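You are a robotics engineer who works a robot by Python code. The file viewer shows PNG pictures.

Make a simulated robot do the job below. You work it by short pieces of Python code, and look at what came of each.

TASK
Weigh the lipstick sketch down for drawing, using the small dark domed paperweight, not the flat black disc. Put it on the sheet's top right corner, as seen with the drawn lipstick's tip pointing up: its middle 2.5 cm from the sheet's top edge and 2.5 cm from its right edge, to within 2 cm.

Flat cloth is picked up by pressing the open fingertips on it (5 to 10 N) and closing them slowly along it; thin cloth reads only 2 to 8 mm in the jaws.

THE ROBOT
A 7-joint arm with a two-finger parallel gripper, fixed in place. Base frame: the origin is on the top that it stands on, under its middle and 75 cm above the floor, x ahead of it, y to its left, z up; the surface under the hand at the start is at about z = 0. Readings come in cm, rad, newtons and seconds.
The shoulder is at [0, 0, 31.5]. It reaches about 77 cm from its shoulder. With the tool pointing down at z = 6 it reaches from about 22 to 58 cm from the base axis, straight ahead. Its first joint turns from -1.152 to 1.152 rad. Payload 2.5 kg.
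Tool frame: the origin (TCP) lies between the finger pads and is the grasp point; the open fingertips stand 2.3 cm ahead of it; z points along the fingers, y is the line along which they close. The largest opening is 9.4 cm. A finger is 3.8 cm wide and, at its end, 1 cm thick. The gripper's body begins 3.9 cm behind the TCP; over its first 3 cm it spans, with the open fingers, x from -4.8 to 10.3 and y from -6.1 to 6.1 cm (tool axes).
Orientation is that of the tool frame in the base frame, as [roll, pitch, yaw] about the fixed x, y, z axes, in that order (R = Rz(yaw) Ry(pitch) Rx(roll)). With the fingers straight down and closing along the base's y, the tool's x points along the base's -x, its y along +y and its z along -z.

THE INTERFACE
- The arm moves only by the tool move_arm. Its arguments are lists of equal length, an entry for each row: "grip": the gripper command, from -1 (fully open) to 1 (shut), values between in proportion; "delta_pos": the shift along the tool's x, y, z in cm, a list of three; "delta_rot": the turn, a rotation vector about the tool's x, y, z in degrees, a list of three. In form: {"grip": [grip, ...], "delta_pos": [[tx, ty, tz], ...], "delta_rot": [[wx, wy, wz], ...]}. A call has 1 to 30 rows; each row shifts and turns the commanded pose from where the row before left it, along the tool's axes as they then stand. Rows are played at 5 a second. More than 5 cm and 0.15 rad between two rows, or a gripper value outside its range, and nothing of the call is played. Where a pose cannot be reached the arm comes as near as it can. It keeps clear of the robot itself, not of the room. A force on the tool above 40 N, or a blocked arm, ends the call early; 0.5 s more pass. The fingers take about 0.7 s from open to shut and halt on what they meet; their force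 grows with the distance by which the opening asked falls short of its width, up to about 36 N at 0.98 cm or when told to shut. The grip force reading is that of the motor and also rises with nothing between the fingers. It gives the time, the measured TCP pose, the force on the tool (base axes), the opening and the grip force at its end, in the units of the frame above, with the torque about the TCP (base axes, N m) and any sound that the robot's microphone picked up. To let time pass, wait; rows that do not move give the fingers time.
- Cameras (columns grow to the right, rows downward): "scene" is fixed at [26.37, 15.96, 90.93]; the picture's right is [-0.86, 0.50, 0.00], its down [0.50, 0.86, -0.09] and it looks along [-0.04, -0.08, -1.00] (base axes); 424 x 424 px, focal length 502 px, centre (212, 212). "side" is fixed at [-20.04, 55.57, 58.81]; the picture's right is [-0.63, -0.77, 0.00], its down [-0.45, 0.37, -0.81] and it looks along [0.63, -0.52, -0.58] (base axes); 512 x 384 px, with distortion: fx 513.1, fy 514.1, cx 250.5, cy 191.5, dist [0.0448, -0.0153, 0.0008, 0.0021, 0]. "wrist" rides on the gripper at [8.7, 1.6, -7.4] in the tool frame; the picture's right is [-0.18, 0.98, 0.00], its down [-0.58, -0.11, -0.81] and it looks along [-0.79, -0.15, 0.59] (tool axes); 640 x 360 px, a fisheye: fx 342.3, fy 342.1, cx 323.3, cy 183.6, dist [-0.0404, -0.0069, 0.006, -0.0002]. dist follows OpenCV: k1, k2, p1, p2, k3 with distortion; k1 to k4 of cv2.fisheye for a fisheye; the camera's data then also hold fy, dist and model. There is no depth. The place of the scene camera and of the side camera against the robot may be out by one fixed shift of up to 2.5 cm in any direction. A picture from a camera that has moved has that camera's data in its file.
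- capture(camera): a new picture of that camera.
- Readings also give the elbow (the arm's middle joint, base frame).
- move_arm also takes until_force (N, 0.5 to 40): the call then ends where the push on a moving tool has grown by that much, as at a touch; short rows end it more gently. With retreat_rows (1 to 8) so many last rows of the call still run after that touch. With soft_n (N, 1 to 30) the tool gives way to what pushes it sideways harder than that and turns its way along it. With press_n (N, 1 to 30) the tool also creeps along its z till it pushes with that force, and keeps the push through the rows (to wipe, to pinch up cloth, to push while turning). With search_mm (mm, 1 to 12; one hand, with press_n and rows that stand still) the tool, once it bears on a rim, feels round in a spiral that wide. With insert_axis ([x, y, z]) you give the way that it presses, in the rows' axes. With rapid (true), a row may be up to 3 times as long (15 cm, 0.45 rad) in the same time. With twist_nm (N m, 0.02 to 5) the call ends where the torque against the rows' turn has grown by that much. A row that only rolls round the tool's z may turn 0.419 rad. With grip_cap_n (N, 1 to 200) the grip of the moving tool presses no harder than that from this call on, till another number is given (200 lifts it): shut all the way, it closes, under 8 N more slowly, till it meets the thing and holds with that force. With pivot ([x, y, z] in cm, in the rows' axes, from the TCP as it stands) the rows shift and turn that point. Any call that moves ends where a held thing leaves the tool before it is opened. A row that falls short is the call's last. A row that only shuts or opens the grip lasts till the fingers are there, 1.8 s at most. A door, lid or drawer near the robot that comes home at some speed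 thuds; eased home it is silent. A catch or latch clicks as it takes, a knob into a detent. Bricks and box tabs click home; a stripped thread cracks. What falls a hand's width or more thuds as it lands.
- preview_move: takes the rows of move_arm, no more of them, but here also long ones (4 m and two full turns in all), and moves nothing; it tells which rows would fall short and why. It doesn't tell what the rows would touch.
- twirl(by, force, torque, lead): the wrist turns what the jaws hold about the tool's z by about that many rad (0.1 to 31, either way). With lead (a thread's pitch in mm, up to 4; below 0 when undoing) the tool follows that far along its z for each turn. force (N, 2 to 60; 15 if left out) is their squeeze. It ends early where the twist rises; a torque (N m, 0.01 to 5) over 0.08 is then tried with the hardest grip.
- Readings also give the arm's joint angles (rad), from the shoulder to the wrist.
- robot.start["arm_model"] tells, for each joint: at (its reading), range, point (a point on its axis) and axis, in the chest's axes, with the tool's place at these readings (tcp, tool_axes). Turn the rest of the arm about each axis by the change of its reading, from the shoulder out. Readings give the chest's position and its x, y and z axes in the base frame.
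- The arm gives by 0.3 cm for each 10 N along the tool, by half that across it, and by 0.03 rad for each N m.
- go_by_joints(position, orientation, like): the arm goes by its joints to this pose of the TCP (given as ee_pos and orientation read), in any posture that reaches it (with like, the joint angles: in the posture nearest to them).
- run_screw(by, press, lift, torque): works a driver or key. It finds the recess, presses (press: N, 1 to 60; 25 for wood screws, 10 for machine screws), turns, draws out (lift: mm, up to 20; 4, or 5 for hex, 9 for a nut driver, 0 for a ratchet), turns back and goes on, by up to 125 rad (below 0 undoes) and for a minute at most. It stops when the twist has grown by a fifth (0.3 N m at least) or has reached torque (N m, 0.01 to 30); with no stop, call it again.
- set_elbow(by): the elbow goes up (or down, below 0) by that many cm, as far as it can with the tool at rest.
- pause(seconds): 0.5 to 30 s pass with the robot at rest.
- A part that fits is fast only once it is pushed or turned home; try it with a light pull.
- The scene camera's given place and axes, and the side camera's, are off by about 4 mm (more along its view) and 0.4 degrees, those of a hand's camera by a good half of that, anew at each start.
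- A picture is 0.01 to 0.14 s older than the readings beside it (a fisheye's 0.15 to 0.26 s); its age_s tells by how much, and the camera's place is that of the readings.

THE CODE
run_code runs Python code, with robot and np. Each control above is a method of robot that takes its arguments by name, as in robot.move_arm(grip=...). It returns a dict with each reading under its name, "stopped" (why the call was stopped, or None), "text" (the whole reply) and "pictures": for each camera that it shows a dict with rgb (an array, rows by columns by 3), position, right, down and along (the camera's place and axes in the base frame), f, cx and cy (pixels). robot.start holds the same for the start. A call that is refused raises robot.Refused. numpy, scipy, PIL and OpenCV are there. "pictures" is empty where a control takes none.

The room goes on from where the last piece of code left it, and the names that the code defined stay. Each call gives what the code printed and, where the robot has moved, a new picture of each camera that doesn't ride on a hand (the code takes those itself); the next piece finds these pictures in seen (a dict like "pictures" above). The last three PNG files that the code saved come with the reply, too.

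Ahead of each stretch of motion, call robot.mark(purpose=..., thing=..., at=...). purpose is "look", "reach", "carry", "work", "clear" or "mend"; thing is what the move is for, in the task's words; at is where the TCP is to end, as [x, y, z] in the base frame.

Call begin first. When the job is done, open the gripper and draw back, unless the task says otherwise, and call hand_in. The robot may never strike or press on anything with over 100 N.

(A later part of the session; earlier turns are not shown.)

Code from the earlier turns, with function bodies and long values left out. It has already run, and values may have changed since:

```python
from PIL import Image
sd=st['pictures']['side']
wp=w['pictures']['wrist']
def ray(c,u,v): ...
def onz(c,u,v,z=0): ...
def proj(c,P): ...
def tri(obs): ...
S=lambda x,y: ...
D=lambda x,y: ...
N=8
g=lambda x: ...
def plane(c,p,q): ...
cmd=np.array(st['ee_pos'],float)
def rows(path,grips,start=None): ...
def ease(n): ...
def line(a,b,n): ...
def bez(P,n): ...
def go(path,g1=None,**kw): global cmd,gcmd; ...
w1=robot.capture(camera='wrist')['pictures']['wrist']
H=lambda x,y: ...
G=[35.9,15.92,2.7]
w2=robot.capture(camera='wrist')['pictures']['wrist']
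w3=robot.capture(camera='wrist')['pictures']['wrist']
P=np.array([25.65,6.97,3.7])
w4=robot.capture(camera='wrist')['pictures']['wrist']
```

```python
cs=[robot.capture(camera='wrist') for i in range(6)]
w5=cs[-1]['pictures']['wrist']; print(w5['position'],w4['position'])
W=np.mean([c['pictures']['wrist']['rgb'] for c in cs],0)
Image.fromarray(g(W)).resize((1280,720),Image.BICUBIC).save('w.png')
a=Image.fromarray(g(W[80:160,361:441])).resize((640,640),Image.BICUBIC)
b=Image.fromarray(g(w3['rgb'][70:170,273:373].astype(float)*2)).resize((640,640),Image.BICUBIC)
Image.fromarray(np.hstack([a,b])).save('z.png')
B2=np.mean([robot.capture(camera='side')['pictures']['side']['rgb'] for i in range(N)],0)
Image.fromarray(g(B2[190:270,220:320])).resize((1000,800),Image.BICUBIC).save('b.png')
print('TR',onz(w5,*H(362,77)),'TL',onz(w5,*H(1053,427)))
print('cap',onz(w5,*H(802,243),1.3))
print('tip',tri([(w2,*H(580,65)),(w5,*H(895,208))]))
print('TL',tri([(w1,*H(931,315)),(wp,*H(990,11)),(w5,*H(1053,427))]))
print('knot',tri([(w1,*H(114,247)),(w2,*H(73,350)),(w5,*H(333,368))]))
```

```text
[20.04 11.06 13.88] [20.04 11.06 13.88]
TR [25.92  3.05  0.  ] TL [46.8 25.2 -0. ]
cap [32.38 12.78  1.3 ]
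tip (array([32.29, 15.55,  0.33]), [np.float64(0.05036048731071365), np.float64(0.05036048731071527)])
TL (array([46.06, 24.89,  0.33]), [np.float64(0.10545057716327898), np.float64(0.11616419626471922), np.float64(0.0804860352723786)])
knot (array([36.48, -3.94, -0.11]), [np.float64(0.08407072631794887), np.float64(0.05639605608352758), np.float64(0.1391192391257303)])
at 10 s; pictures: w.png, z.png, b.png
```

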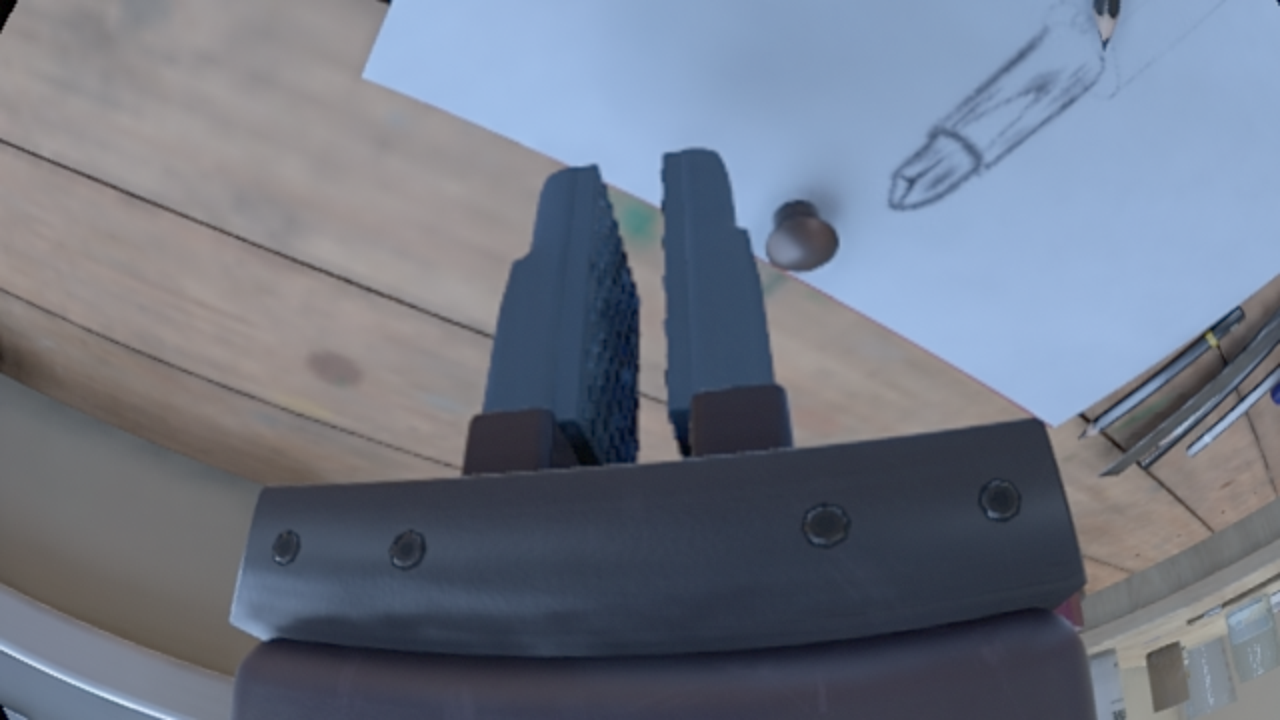

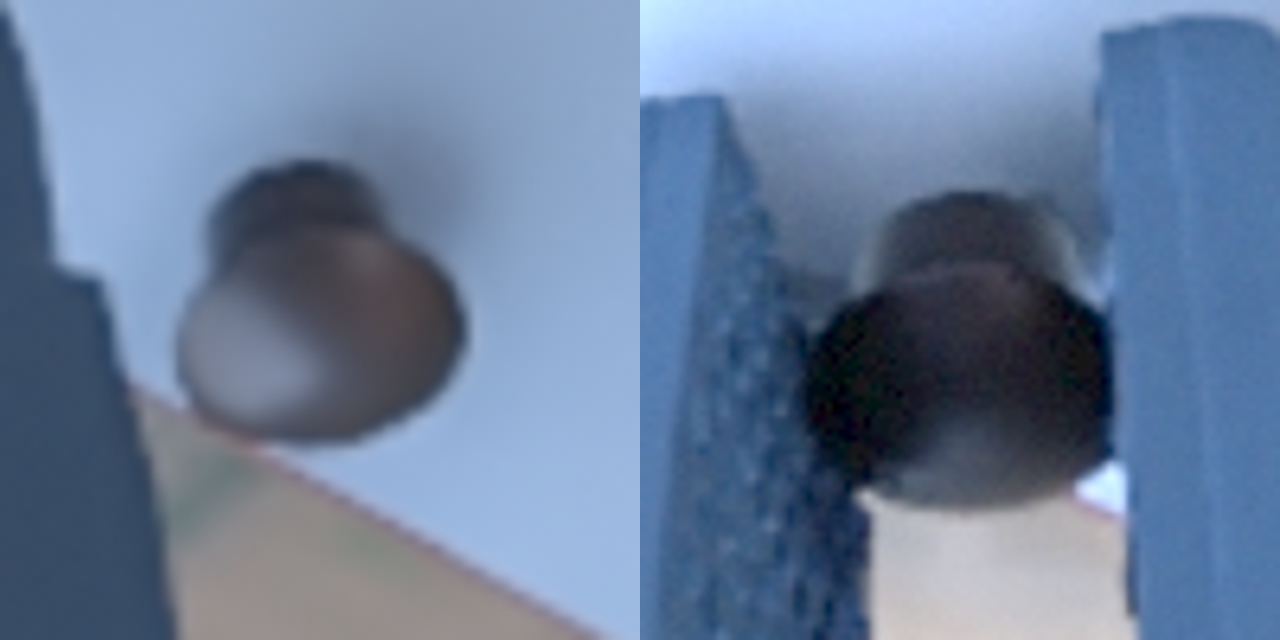

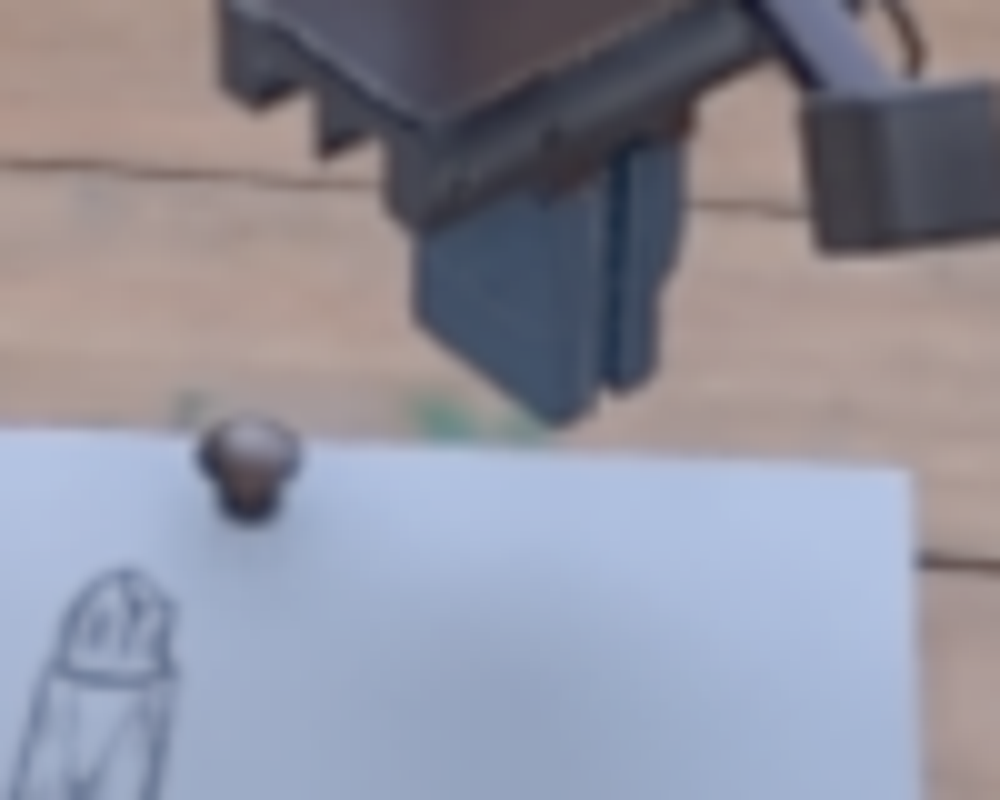

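```python
old=onz(sd,170+47.8-.5,170+62.2-.5,1.36); new=onz(sd,220+24.9-.5,190+45.3-.5,1.36)
est=np.array([35.83,15.96,0])+new-old; print(est)
G2=np.array([(est[0]+32.38)/2,(est[1]+12.78)/2,2.5]); print(G2)
assert np.linalg.norm(G2[:2]-[32.38,12.78])<0.4
robot.mark(purpose='mend',thing='small dark domed paperweight',at=G2.tolist())
path=bez([cmd,[G2[0],G2[1],6.7],[G2[0],G2[1],4.8]],7)
r=robot.move_arm(**rows(path,[0.5,0.1,0.1,0.1,0.1,0.1,0.1])); print(r['text']); cmd=path[-1].copy(); gcmd=0.1
w6=robot.capture(camera='wrist')['pictures']['wrist']
Image.fromarray(g(w6['rgb'])).resize((1280,720),Image.BICUBIC).save('w.png')
print((proj(w6,[G2[0],G2[1],1.3])+.5)*2)
```

```text
[32.2  12.84  0.  ]
[32.29 12.81  2.5 ]
t: 11.4
ee_pos: [32.28, 12.87, 4.74]
orientation: [-3.142, 0.004, -3.141]
contact_force: [0.1, 0.1, 0.0]
torque: [-0.01, 0.01, 0.02]
gripper_width: 4.27
gripper_force: 0.1
joint angles: [-0.354, 0.824, 0.028, 2.039, -0.075, 0.278, 0.447]
elbow: [22.53, 8.75, 49.88]
joints allow a turn about the tool's z of: [3.665, -4.363]
chest position: [-0.1, 0.11, 31.33]
chest axes: [[1.0, 0.0, 0.0], [0.0, 1.0, 0.0], [0.0, 0.0, 1.0]]
[638.75 190.76]
at 11 s; pictures: scene, side, w.png
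```

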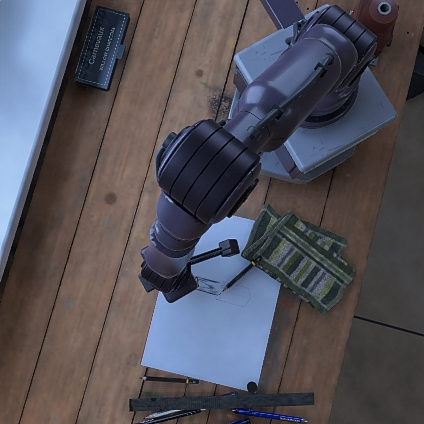

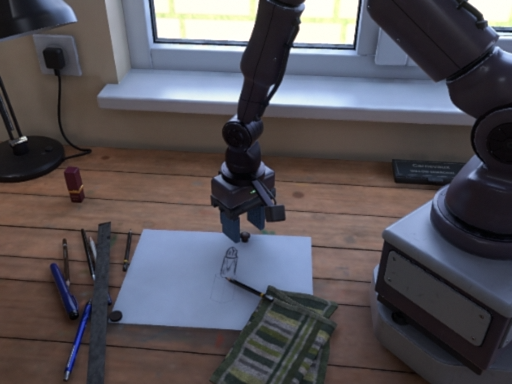

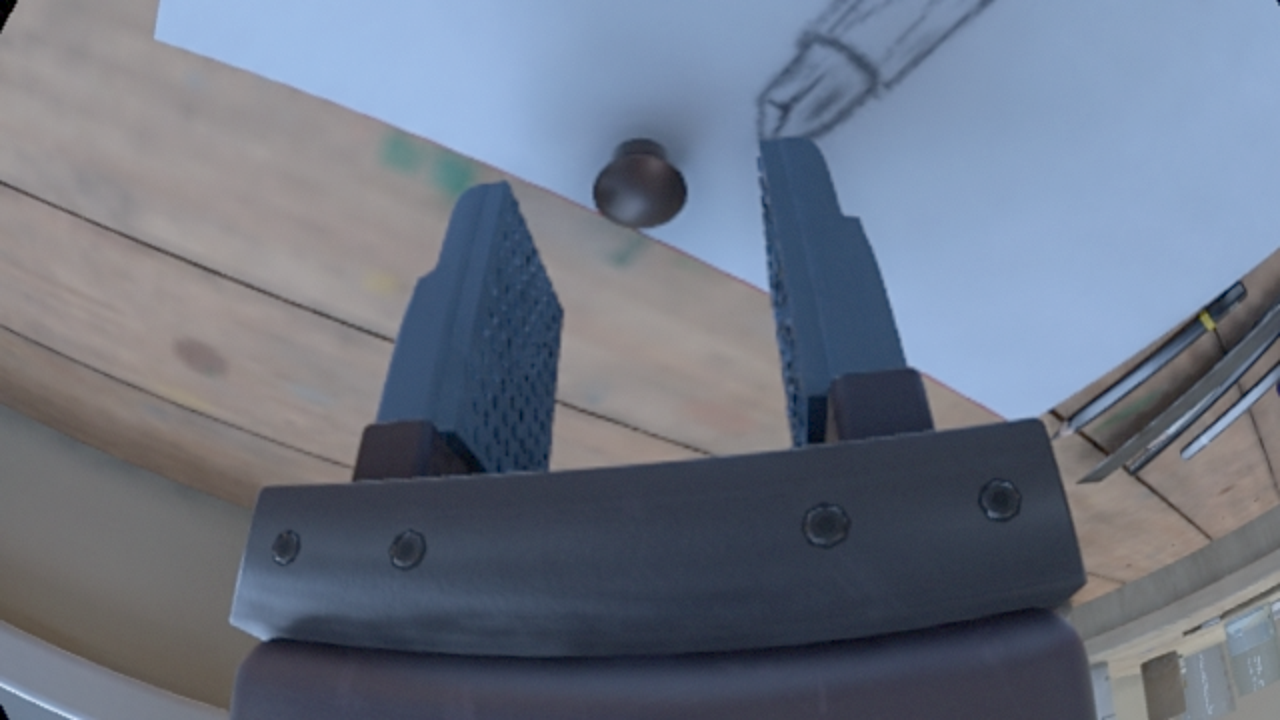

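```python
print('TR',onz(w6,*H(155,39)),'cap',onz(w6,*H(640,191),1.3))
r=go(line(cmd,G2,5),until_force=4)
if not r['stopped']:
    r=go(np.array([cmd]),1.0,grip_cap_n=20)
w7=robot.capture(camera='wrist')['pictures']['wrist']
Image.fromarray(g(w7['rgb'])).resize((1280,720),Image.BICUBIC).save('w.png')
```

```text
TR [25.79  3.06  0.  ] cap [32.3  12.83  1.3 ]
t: 13.3
ee_pos: [32.31, 12.87, 2.5]
orientation: [-3.142, 0.002, -3.141]
contact_force: [-0.3, -0.7, 0.8]
torque: [-0.03, 0.02, -0.03]
gripper_width: 4.27
gripper_force: 0.1
joint angles: [-0.36, 0.892, 0.023, 2.012, -0.075, 0.236, 0.447]
elbow: [23.27, 8.61, 48.13]
joints allow a turn about the tool's z of: [3.665, -4.363]
chest position: [-0.1, 0.11, 31.33]
chest axes: [[1.0, 0.0, 0.0], [0.0, 1.0, 0.0], [0.0, 0.0, 1.0]]
stopped in row 5: the force on the tool changed by as much as was asked; the commanded pose now lies on the row's line, as far along as the tool got
at 13 s; pictures: scene, side, w.png
```

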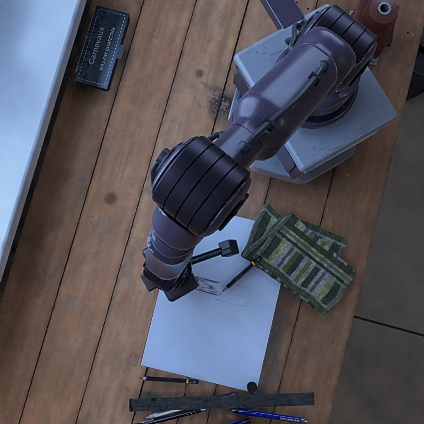

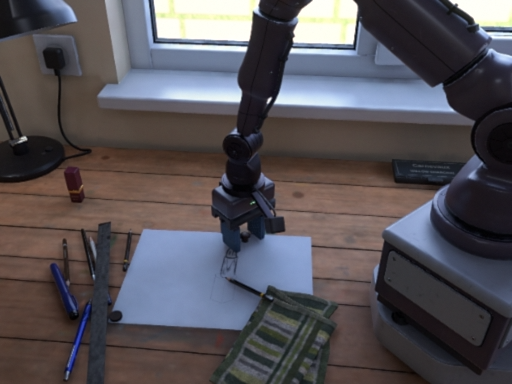

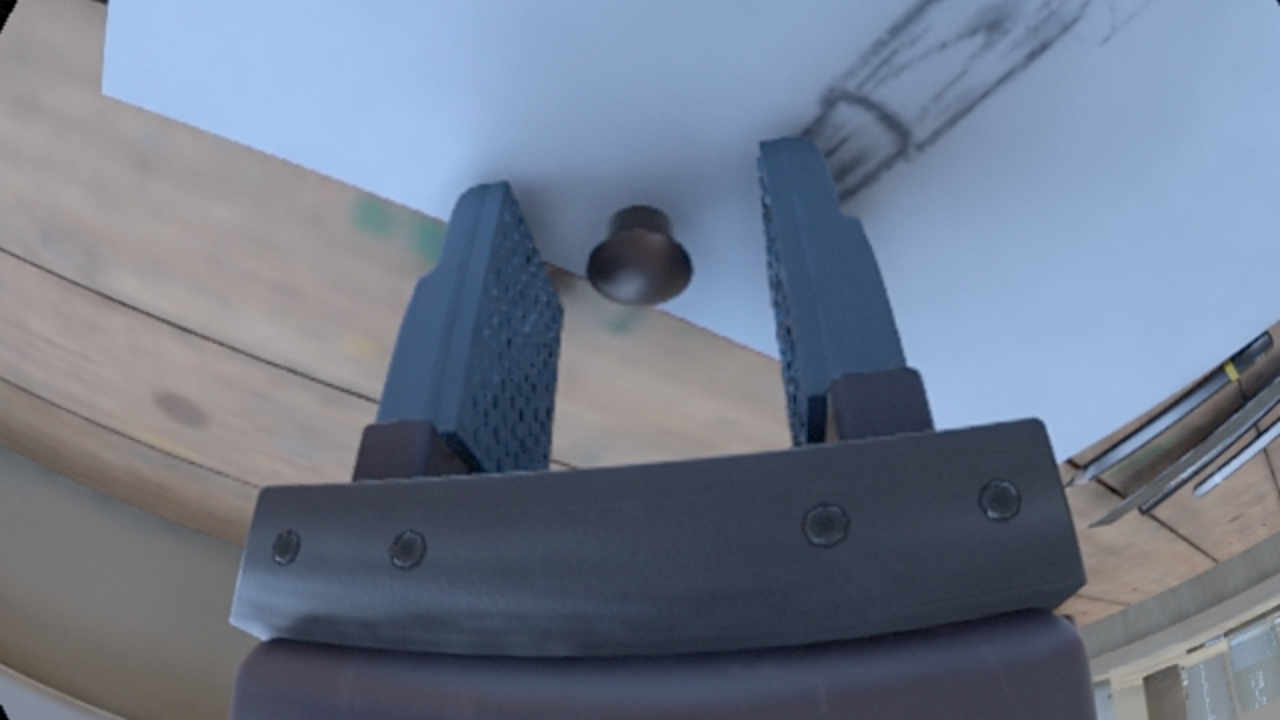

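```python
Gz=cmd+[0,0,0.07]
robot.mark(purpose='mend',thing='small dark domed paperweight',at=Gz.tolist())
r=robot.move_arm(**rows([Gz,Gz],[0.3,1.0]),grip_cap_n=20); print(r['text']); cmd=Gz.copy(); gcmd=1.0
w8=robot.capture(camera='wrist')['pictures']['wrist']
Image.fromarray(g(w8['rgb'])).resize((1280,720),Image.BICUBIC).save('w.png')
print('TR',onz(w7,*H(102,94),0.1),tri([(w7,*H(102,94)),(w6,*H(155,39)),(w5,*H(362,77))]))
print([onz(w7,*H(*p),0.1) for p in [(108,3),(440,219),(775,358),(1061,462)]], onz(w7,*H(639,268),1.3))
```

```text
t: 14.9
ee_pos: [32.33, 12.81, 2.67]
orientation: [-3.142, 0.002, -3.141]
contact_force: [-0.9, -0.3, -0.3]
torque: [-0.01, 0.01, 0.02]
gripper_width: 1.8
gripper_force: 16.8
joint angles: [-0.36, 0.89, 0.023, 2.012, -0.075, 0.237, 0.447]
elbow: [23.39, 8.96, 48.27]
joints allow a turn about the tool's z of: [3.665, -4.363]
chest position: [-0.1, 0.11, 31.33]
chest axes: [[1.0, 0.0, 0.0], [0.0, 1.0, 0.0], [0.0, 0.0, 1.0]]
TR [25.78  3.03  0.1 ] (array([25.76,  3.25,  0.27]), [np.float64(0.021138088106218016), np.float64(0.04940718868720255), np.float64(0.04483476484905251)])
[array([24.15,  4.53,  0.1 ]), array([31.34,  8.98,  0.1 ]), array([37.16, 15.2 ,  0.1 ]), array([45.64, 26.04,  0.1 ])] [32.34 12.79  1.3 ]
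at 15 s; pictures: scene, side, w.png
```

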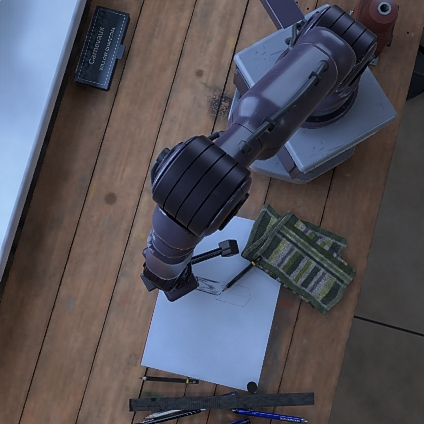

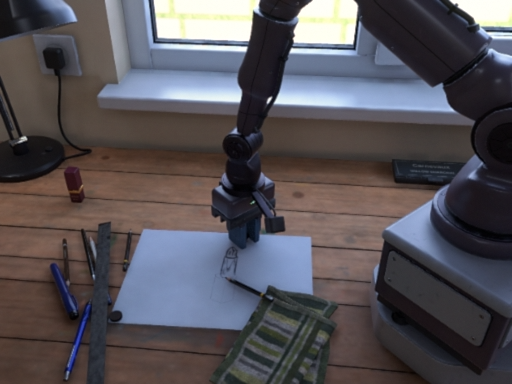

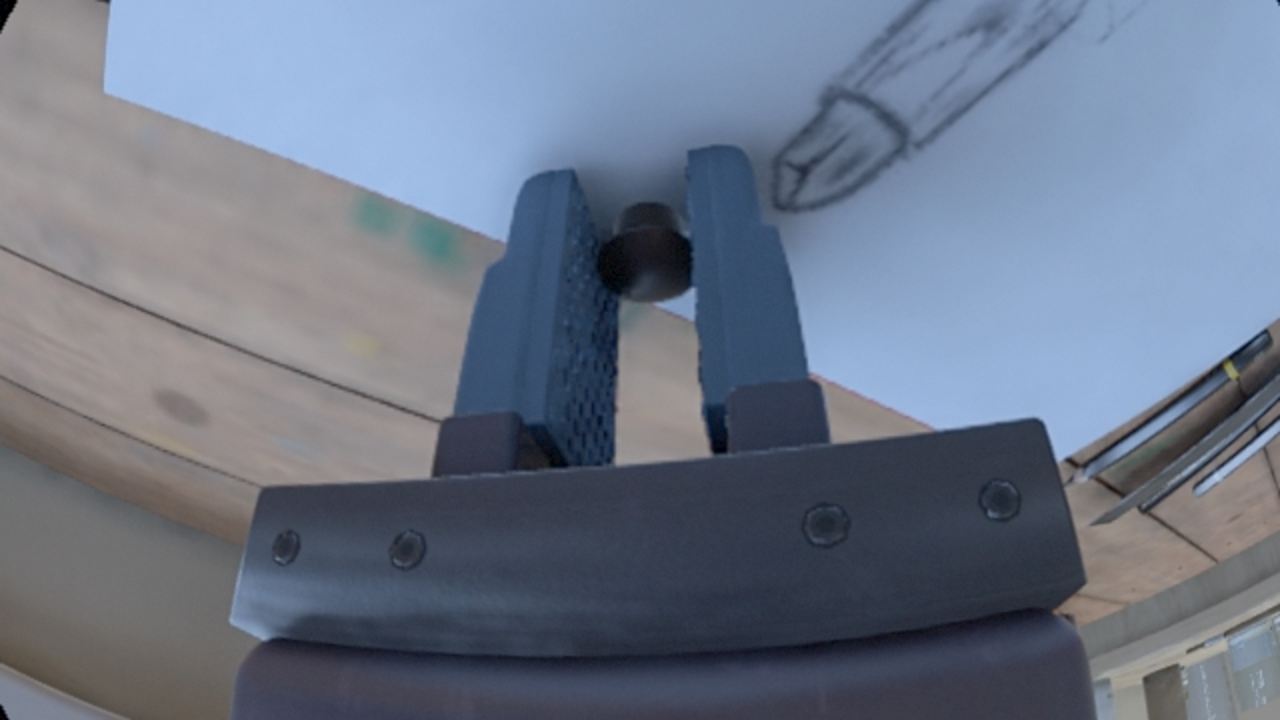

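```python
zg=cmd[2]
P=np.array([25.66,6.72,zg+0.4])
robot.mark(purpose='carry',thing='small dark domed paperweight',at=[25.66,6.72,float(zg)])
r=go(bez([cmd,cmd+[0,0,1.3],P+[0,0,0.6],P],12))
w9=robot.capture(camera='wrist')['pictures']['wrist']
Image.fromarray(g(w9['rgb'])).resize((1280,720),Image.BICUBIC).save('w.png')
```

```text
t: 17.4
ee_pos: [25.7, 6.77, 3.02]
orientation: [-3.142, 0.004, -3.141]
contact_force: [-0.5, 0.8, -0.5]
torque: [0.04, 0.0, -0.01]
gripper_width: 1.79
gripper_force: 21.3
joint angles: [-0.255, 0.812, 0.0, 2.325, -0.12, 0.002, 0.377]
elbow: [23.21, 6.12, 50.28]
joints allow a turn about the tool's z of: [5.585, -6.109]
chest position: [-0.1, 0.11, 31.33]
chest axes: [[1.0, 0.0, 0.0], [0.0, 1.0, 0.0], [0.0, 0.0, 1.0]]
at 17 s; pictures: scene, side, w.png
```

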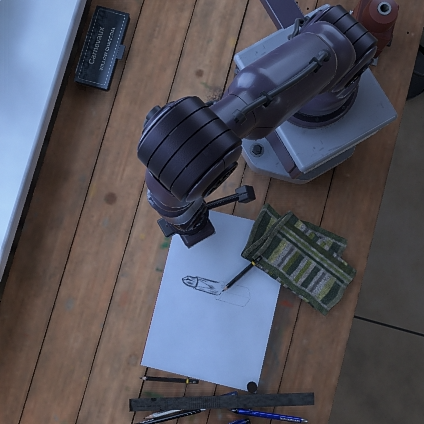

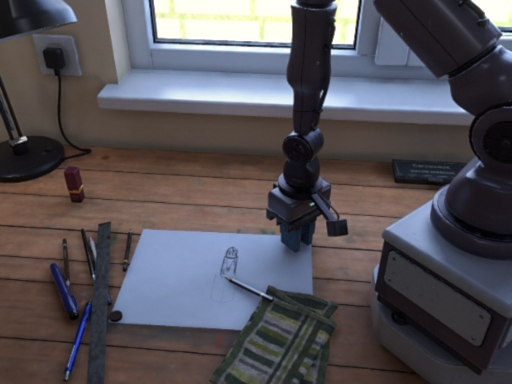

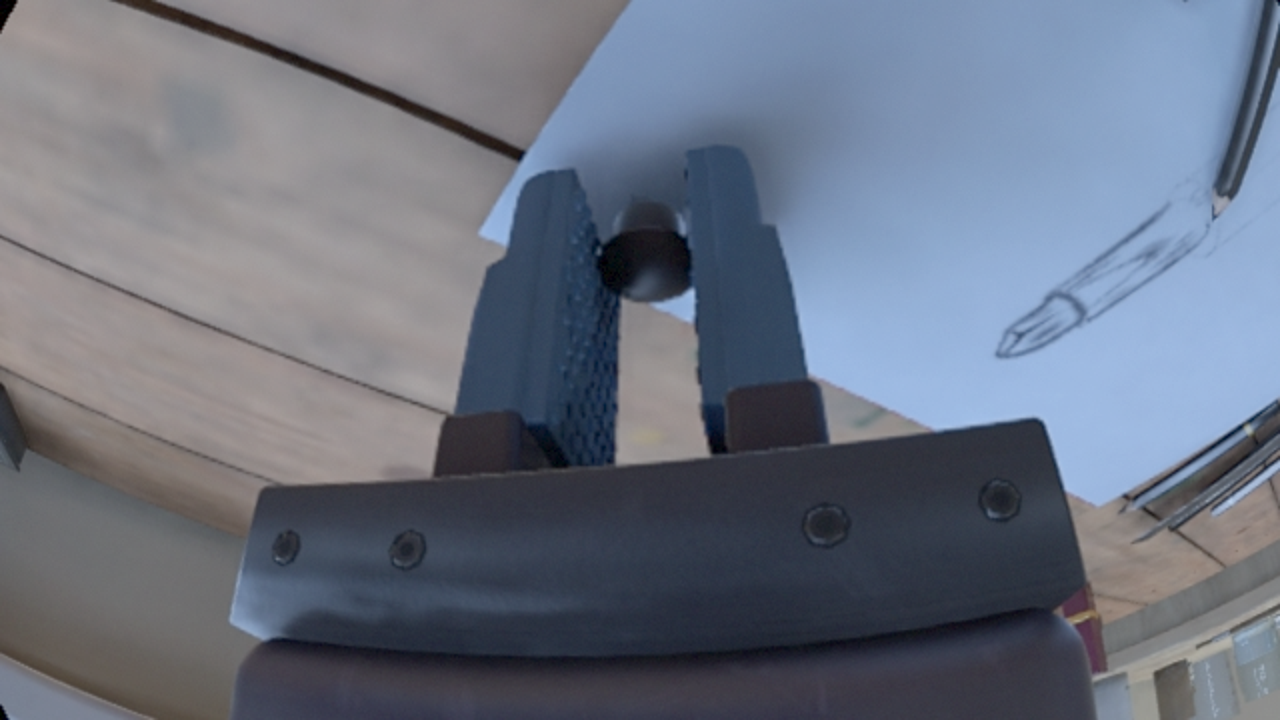

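```python
def edges(c,tr,top,right,Wp,z=0.1):
    a,b,d=[onz(c,*p,z)[:2] for p in (tr,top,right)]
    f=lambda q:abs((q-a)[0]*(Wp[:2]-a)[1]-(q-a)[1]*(Wp[:2]-a)[0])/np.linalg.norm(q-a)
    return a,f(b),f(d)
Wp=onz(w9,*H(646,265),1.68); e=edges(w9,H(478,235),H(925,426),H(631,2),Wp); print(Wp,e)
assert abs(e[1]-2.5)<0.5 and abs(e[2]-2.5)<0.5
r=go(np.linspace(cmd,[cmd[0],cmd[1],2.58],6)[1:],until_force=3)
w10=robot.capture(camera='wrist')['pictures']['wrist']
Image.fromarray(g(w10['rgb'])).resize((1280,720),Image.BICUBIC).save('w.png')
```

```text
[25.63  6.74  1.68] (array([25.6 ,  3.19]), np.float64(2.4109248750816517), np.float64(2.602620991376923))
t: 18.6
ee_pos: [25.72, 6.68, 2.81]
orientation: [-3.142, 0.002, -3.141]
contact_force: [-0.3, 0.4, -0.1]
torque: [0.0, -0.02, -0.03]
gripper_width: 1.79
gripper_force: 21.5
joint angles: [-0.258, 0.826, -0.002, 2.32, -0.12, -0.007, 0.377]
elbow: [22.94, 5.85, 49.82]
joints allow a turn about the tool's z of: [4.363, -4.887]
chest position: [-0.1, 0.11, 31.33]
chest axes: [[1.0, 0.0, 0.0], [0.0, 1.0, 0.0], [0.0, 0.0, 1.0]]
at 19 s; pictures: scene, side, w.png
```

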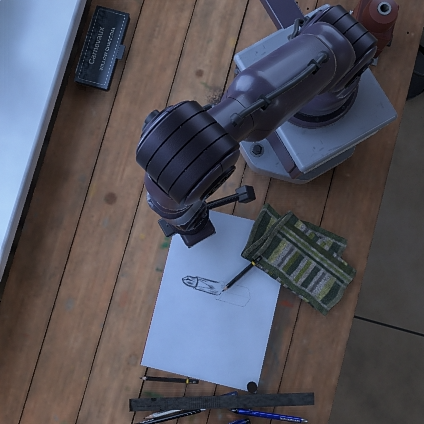

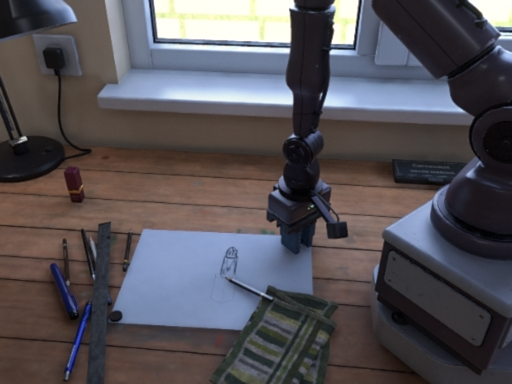

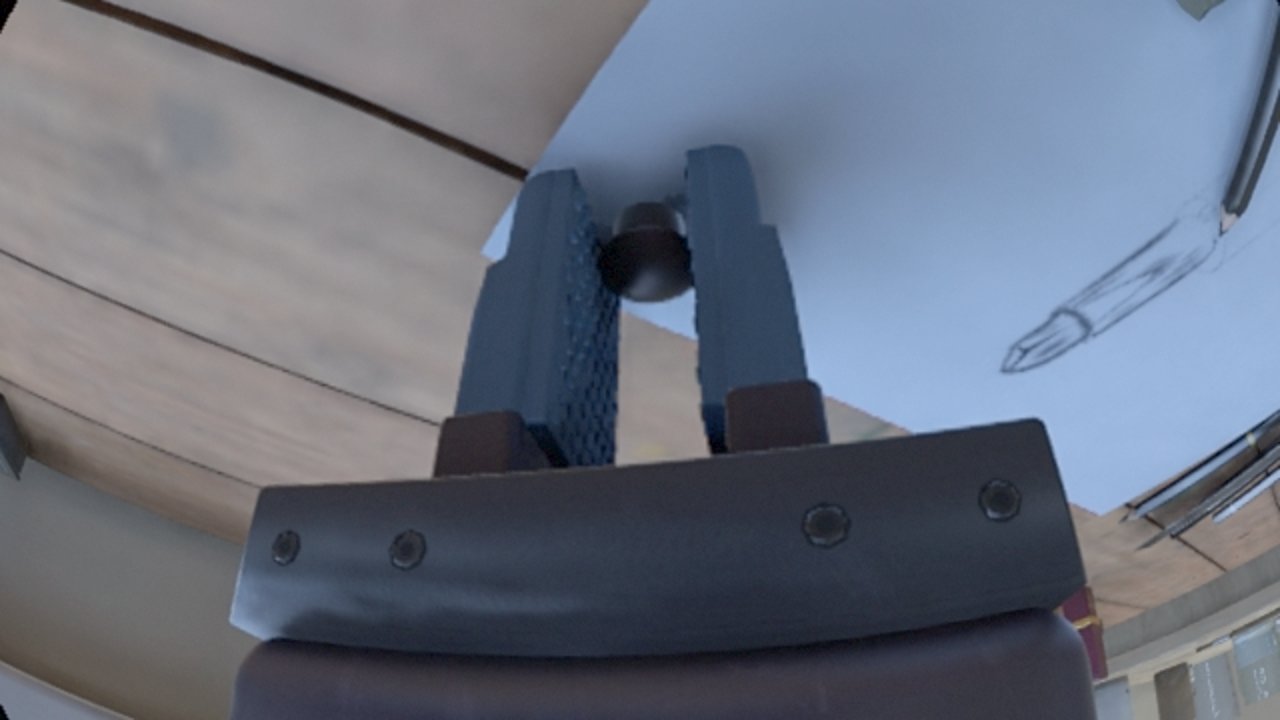

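```python
r=go(np.linspace(cmd,cmd+[0,0,-0.3],6)[1:],until_force=2)
w10=robot.capture(camera='wrist')['pictures']['wrist']
Image.fromarray(g(w10['rgb'])).resize((1280,720),Image.BICUBIC).save('w.png')
```

```text
t: 19.5
ee_pos: [25.73, 6.68, 2.78]
orientation: [-3.142, 0.002, -3.141]
contact_force: [-0.2, 0.0, 1.3]
torque: [-0.01, -0.04, -0.02]
gripper_width: 1.79
gripper_force: 21.4
joint angles: [-0.258, 0.827, -0.002, 2.32, -0.12, -0.009, 0.377]
elbow: [22.94, 5.85, 49.82]
joints allow a turn about the tool's z of: [4.363, -4.887]
chest position: [-0.1, 0.11, 31.33]
chest axes: [[1.0, 0.0, 0.0], [0.0, 1.0, 0.0], [0.0, 0.0, 1.0]]
stopped in row 2: the force on the tool changed by as much as was asked; the commanded pose now lies on the row's line, as far along as the tool got
at 20 s; pictures: scene, side, w.png
```

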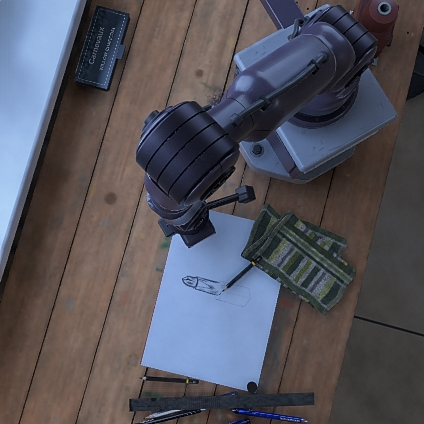

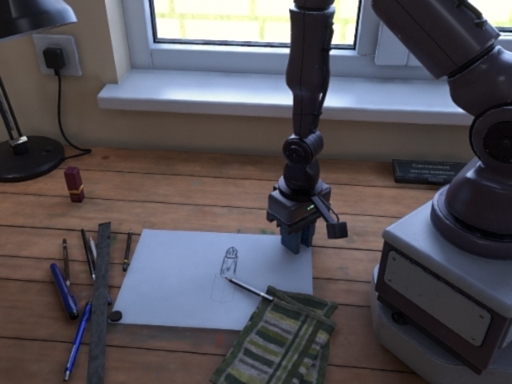

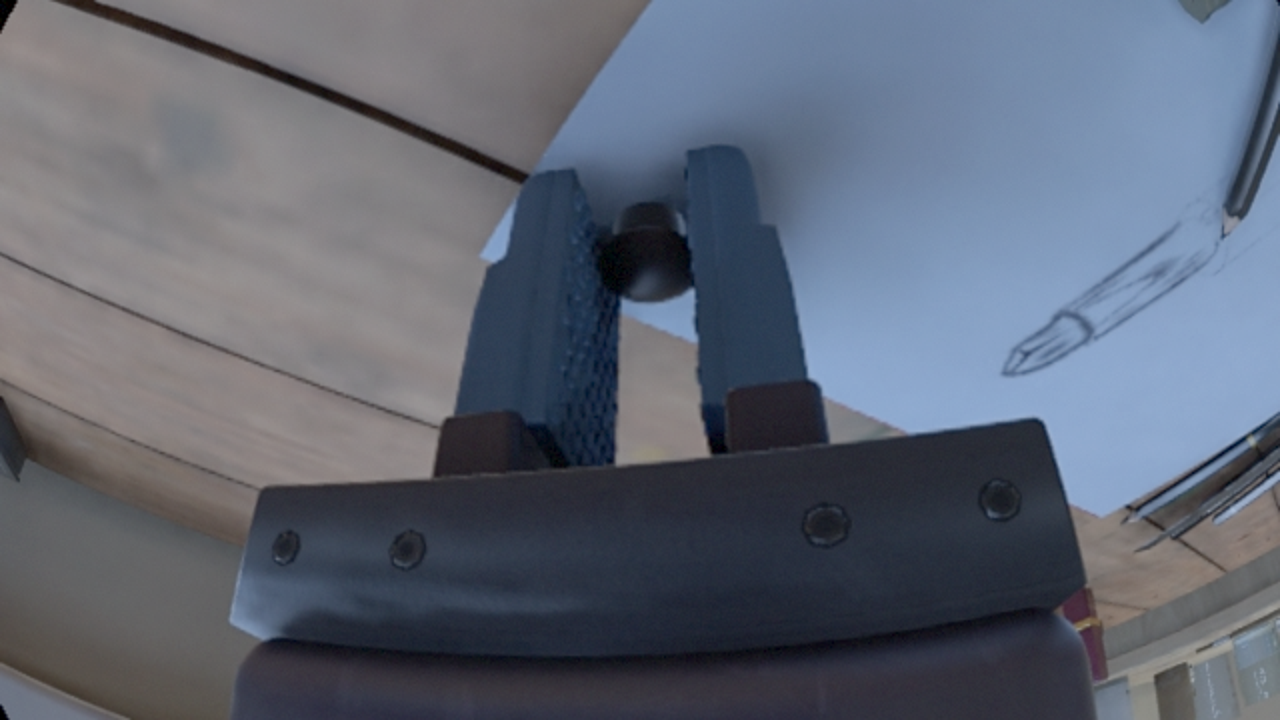

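```python
E=np.array([29.5,0.5,17.])
robot.mark(purpose='clear',thing='small dark domed paperweight',at=E.tolist())
up=bez([cmd,cmd+[0,0,7],cmd+[0,0,11],E],11)
path=np.vstack([cmd,cmd,cmd,up])
grips=[0.55,0.35,0.1]+[0.1,0.1]+list(np.linspace(0.1,-1,8)[1:])+[-1,-1]
r=robot.move_arm(**rows(path,grips)); print(r['text']); cmd=E.copy(); gcmd=-1
sc2=robot.capture(camera='scene')['pictures']['scene']; sd2=robot.capture(camera='side')['pictures']['side']
Image.fromarray(sc2['rgb'][185:424,110:349]).resize((1195,1195),Image.BICUBIC).save('sc.png')
Image.fromarray(sd2['rgb'][205:365,85:345]).resize((1300,800),Image.BICUBIC).save('sd.png')
```

```text
t: 23.2
ee_pos: [29.37, 0.58, 16.87]
orientation: [3.14, 0.008, -3.141]
contact_force: [-0.5, 0.5, -0.4]
torque: [0.06, 0.02, 0.0]
gripper_width: 9.4
gripper_force: 0.1
joint angles: [0.086, 0.337, 0.112, 2.304, -0.072, 0.496, 0.084]
elbow: [12.6, -0.69, 58.86]
joints allow a turn about the tool's z of: [3.84, -4.014]
chest position: [-0.1, 0.11, 31.33]
chest axes: [[1.0, 0.0, 0.0], [0.0, 1.0, 0.0], [0.0, 0.0, 1.0]]
at 23 s; pictures: scene, side, sc.png, sd.png
```

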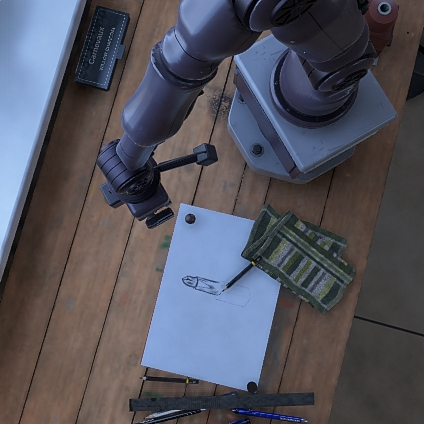

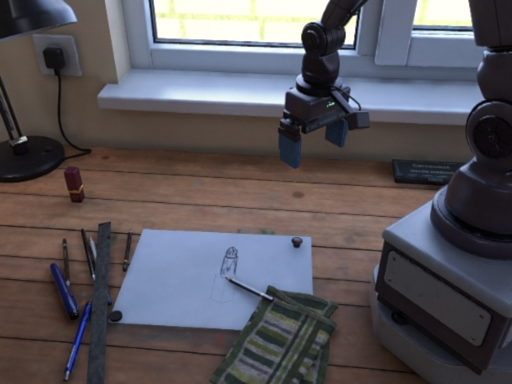

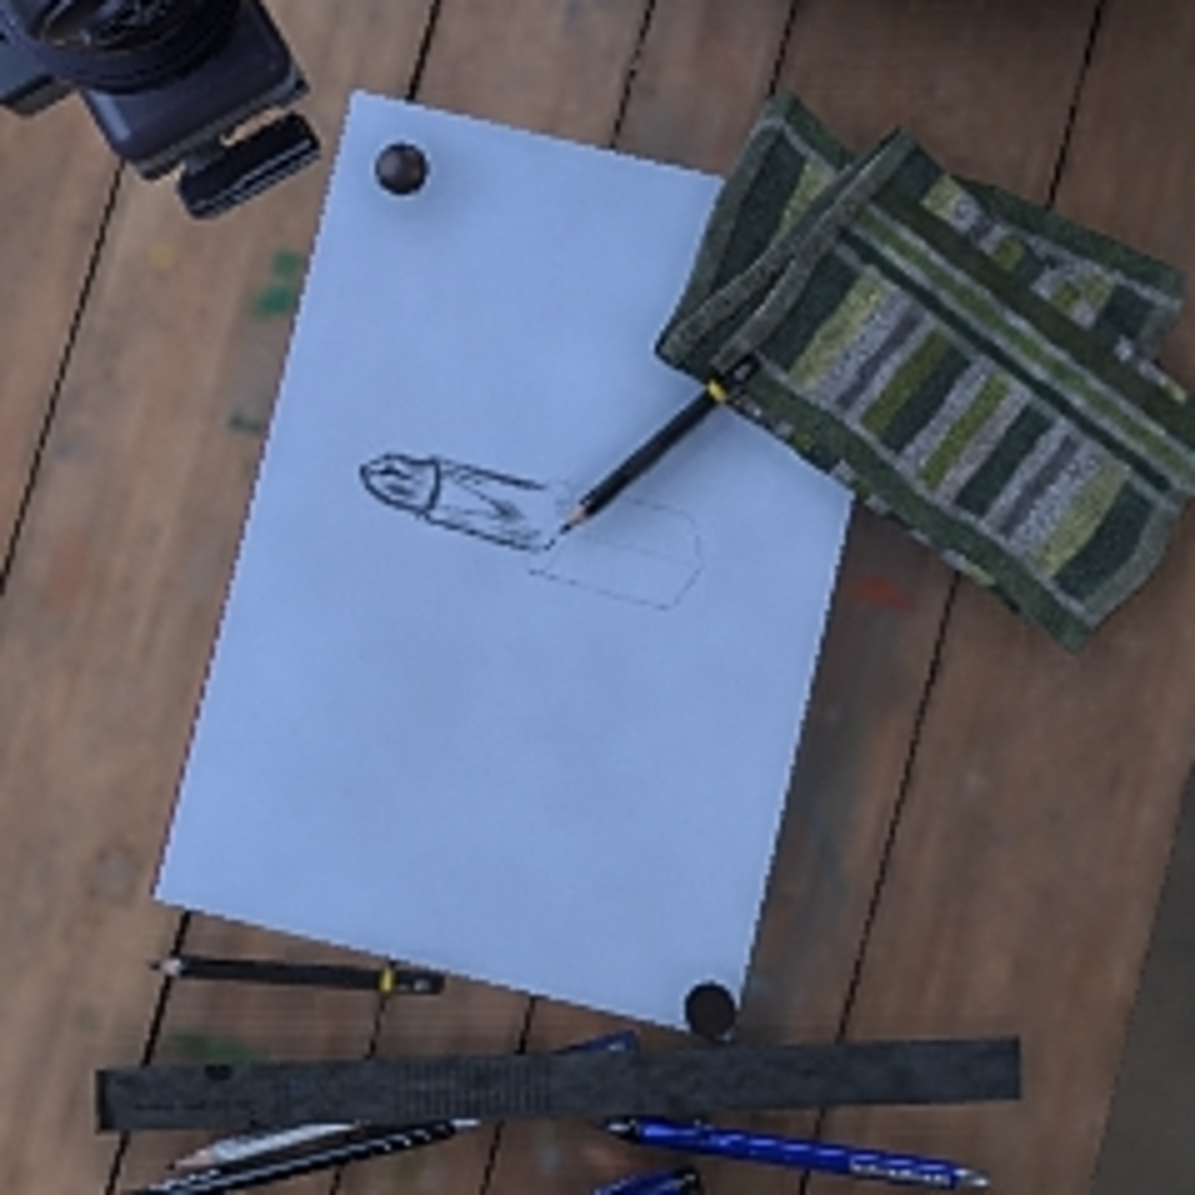

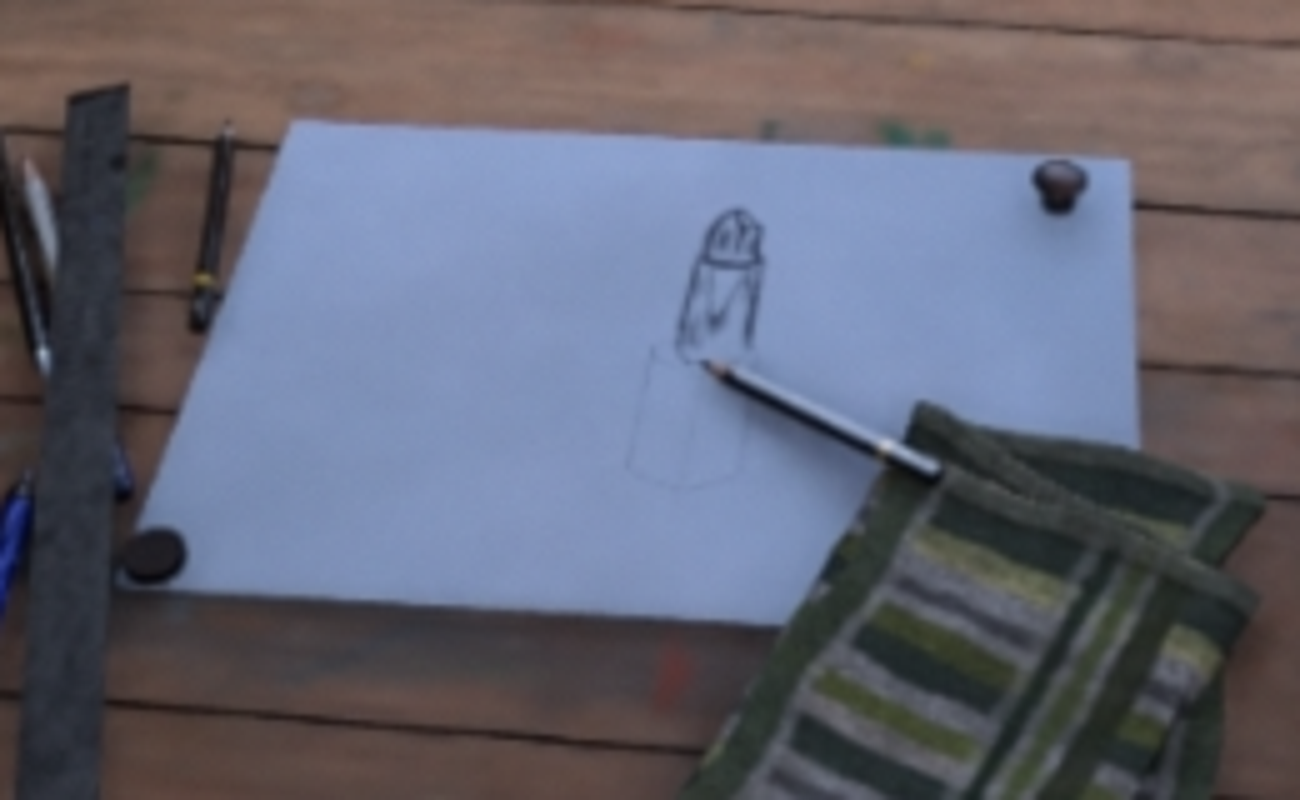

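```python
print(edges(sc2,S(354,89),S(155,898),S(722,177),onz(sc2,*S(401,168),1.4),0.3))
print(edges(sd2,D(1130,160),D(291,121),D(1140,447),onz(sd2,*D(1060,181),1.4),0.3))
```

```text
(array([26.4,  4.6]), np.float64(2.407307262160117), np.float64(2.4665230577882236))
(array([26.26,  4.09]), np.float64(2.5648561465002984), np.float64(2.488941855802499))
at 23 s; pictures: none, as the robot has not moved
```

Request:
hand_in()

```text
Handed in.
```

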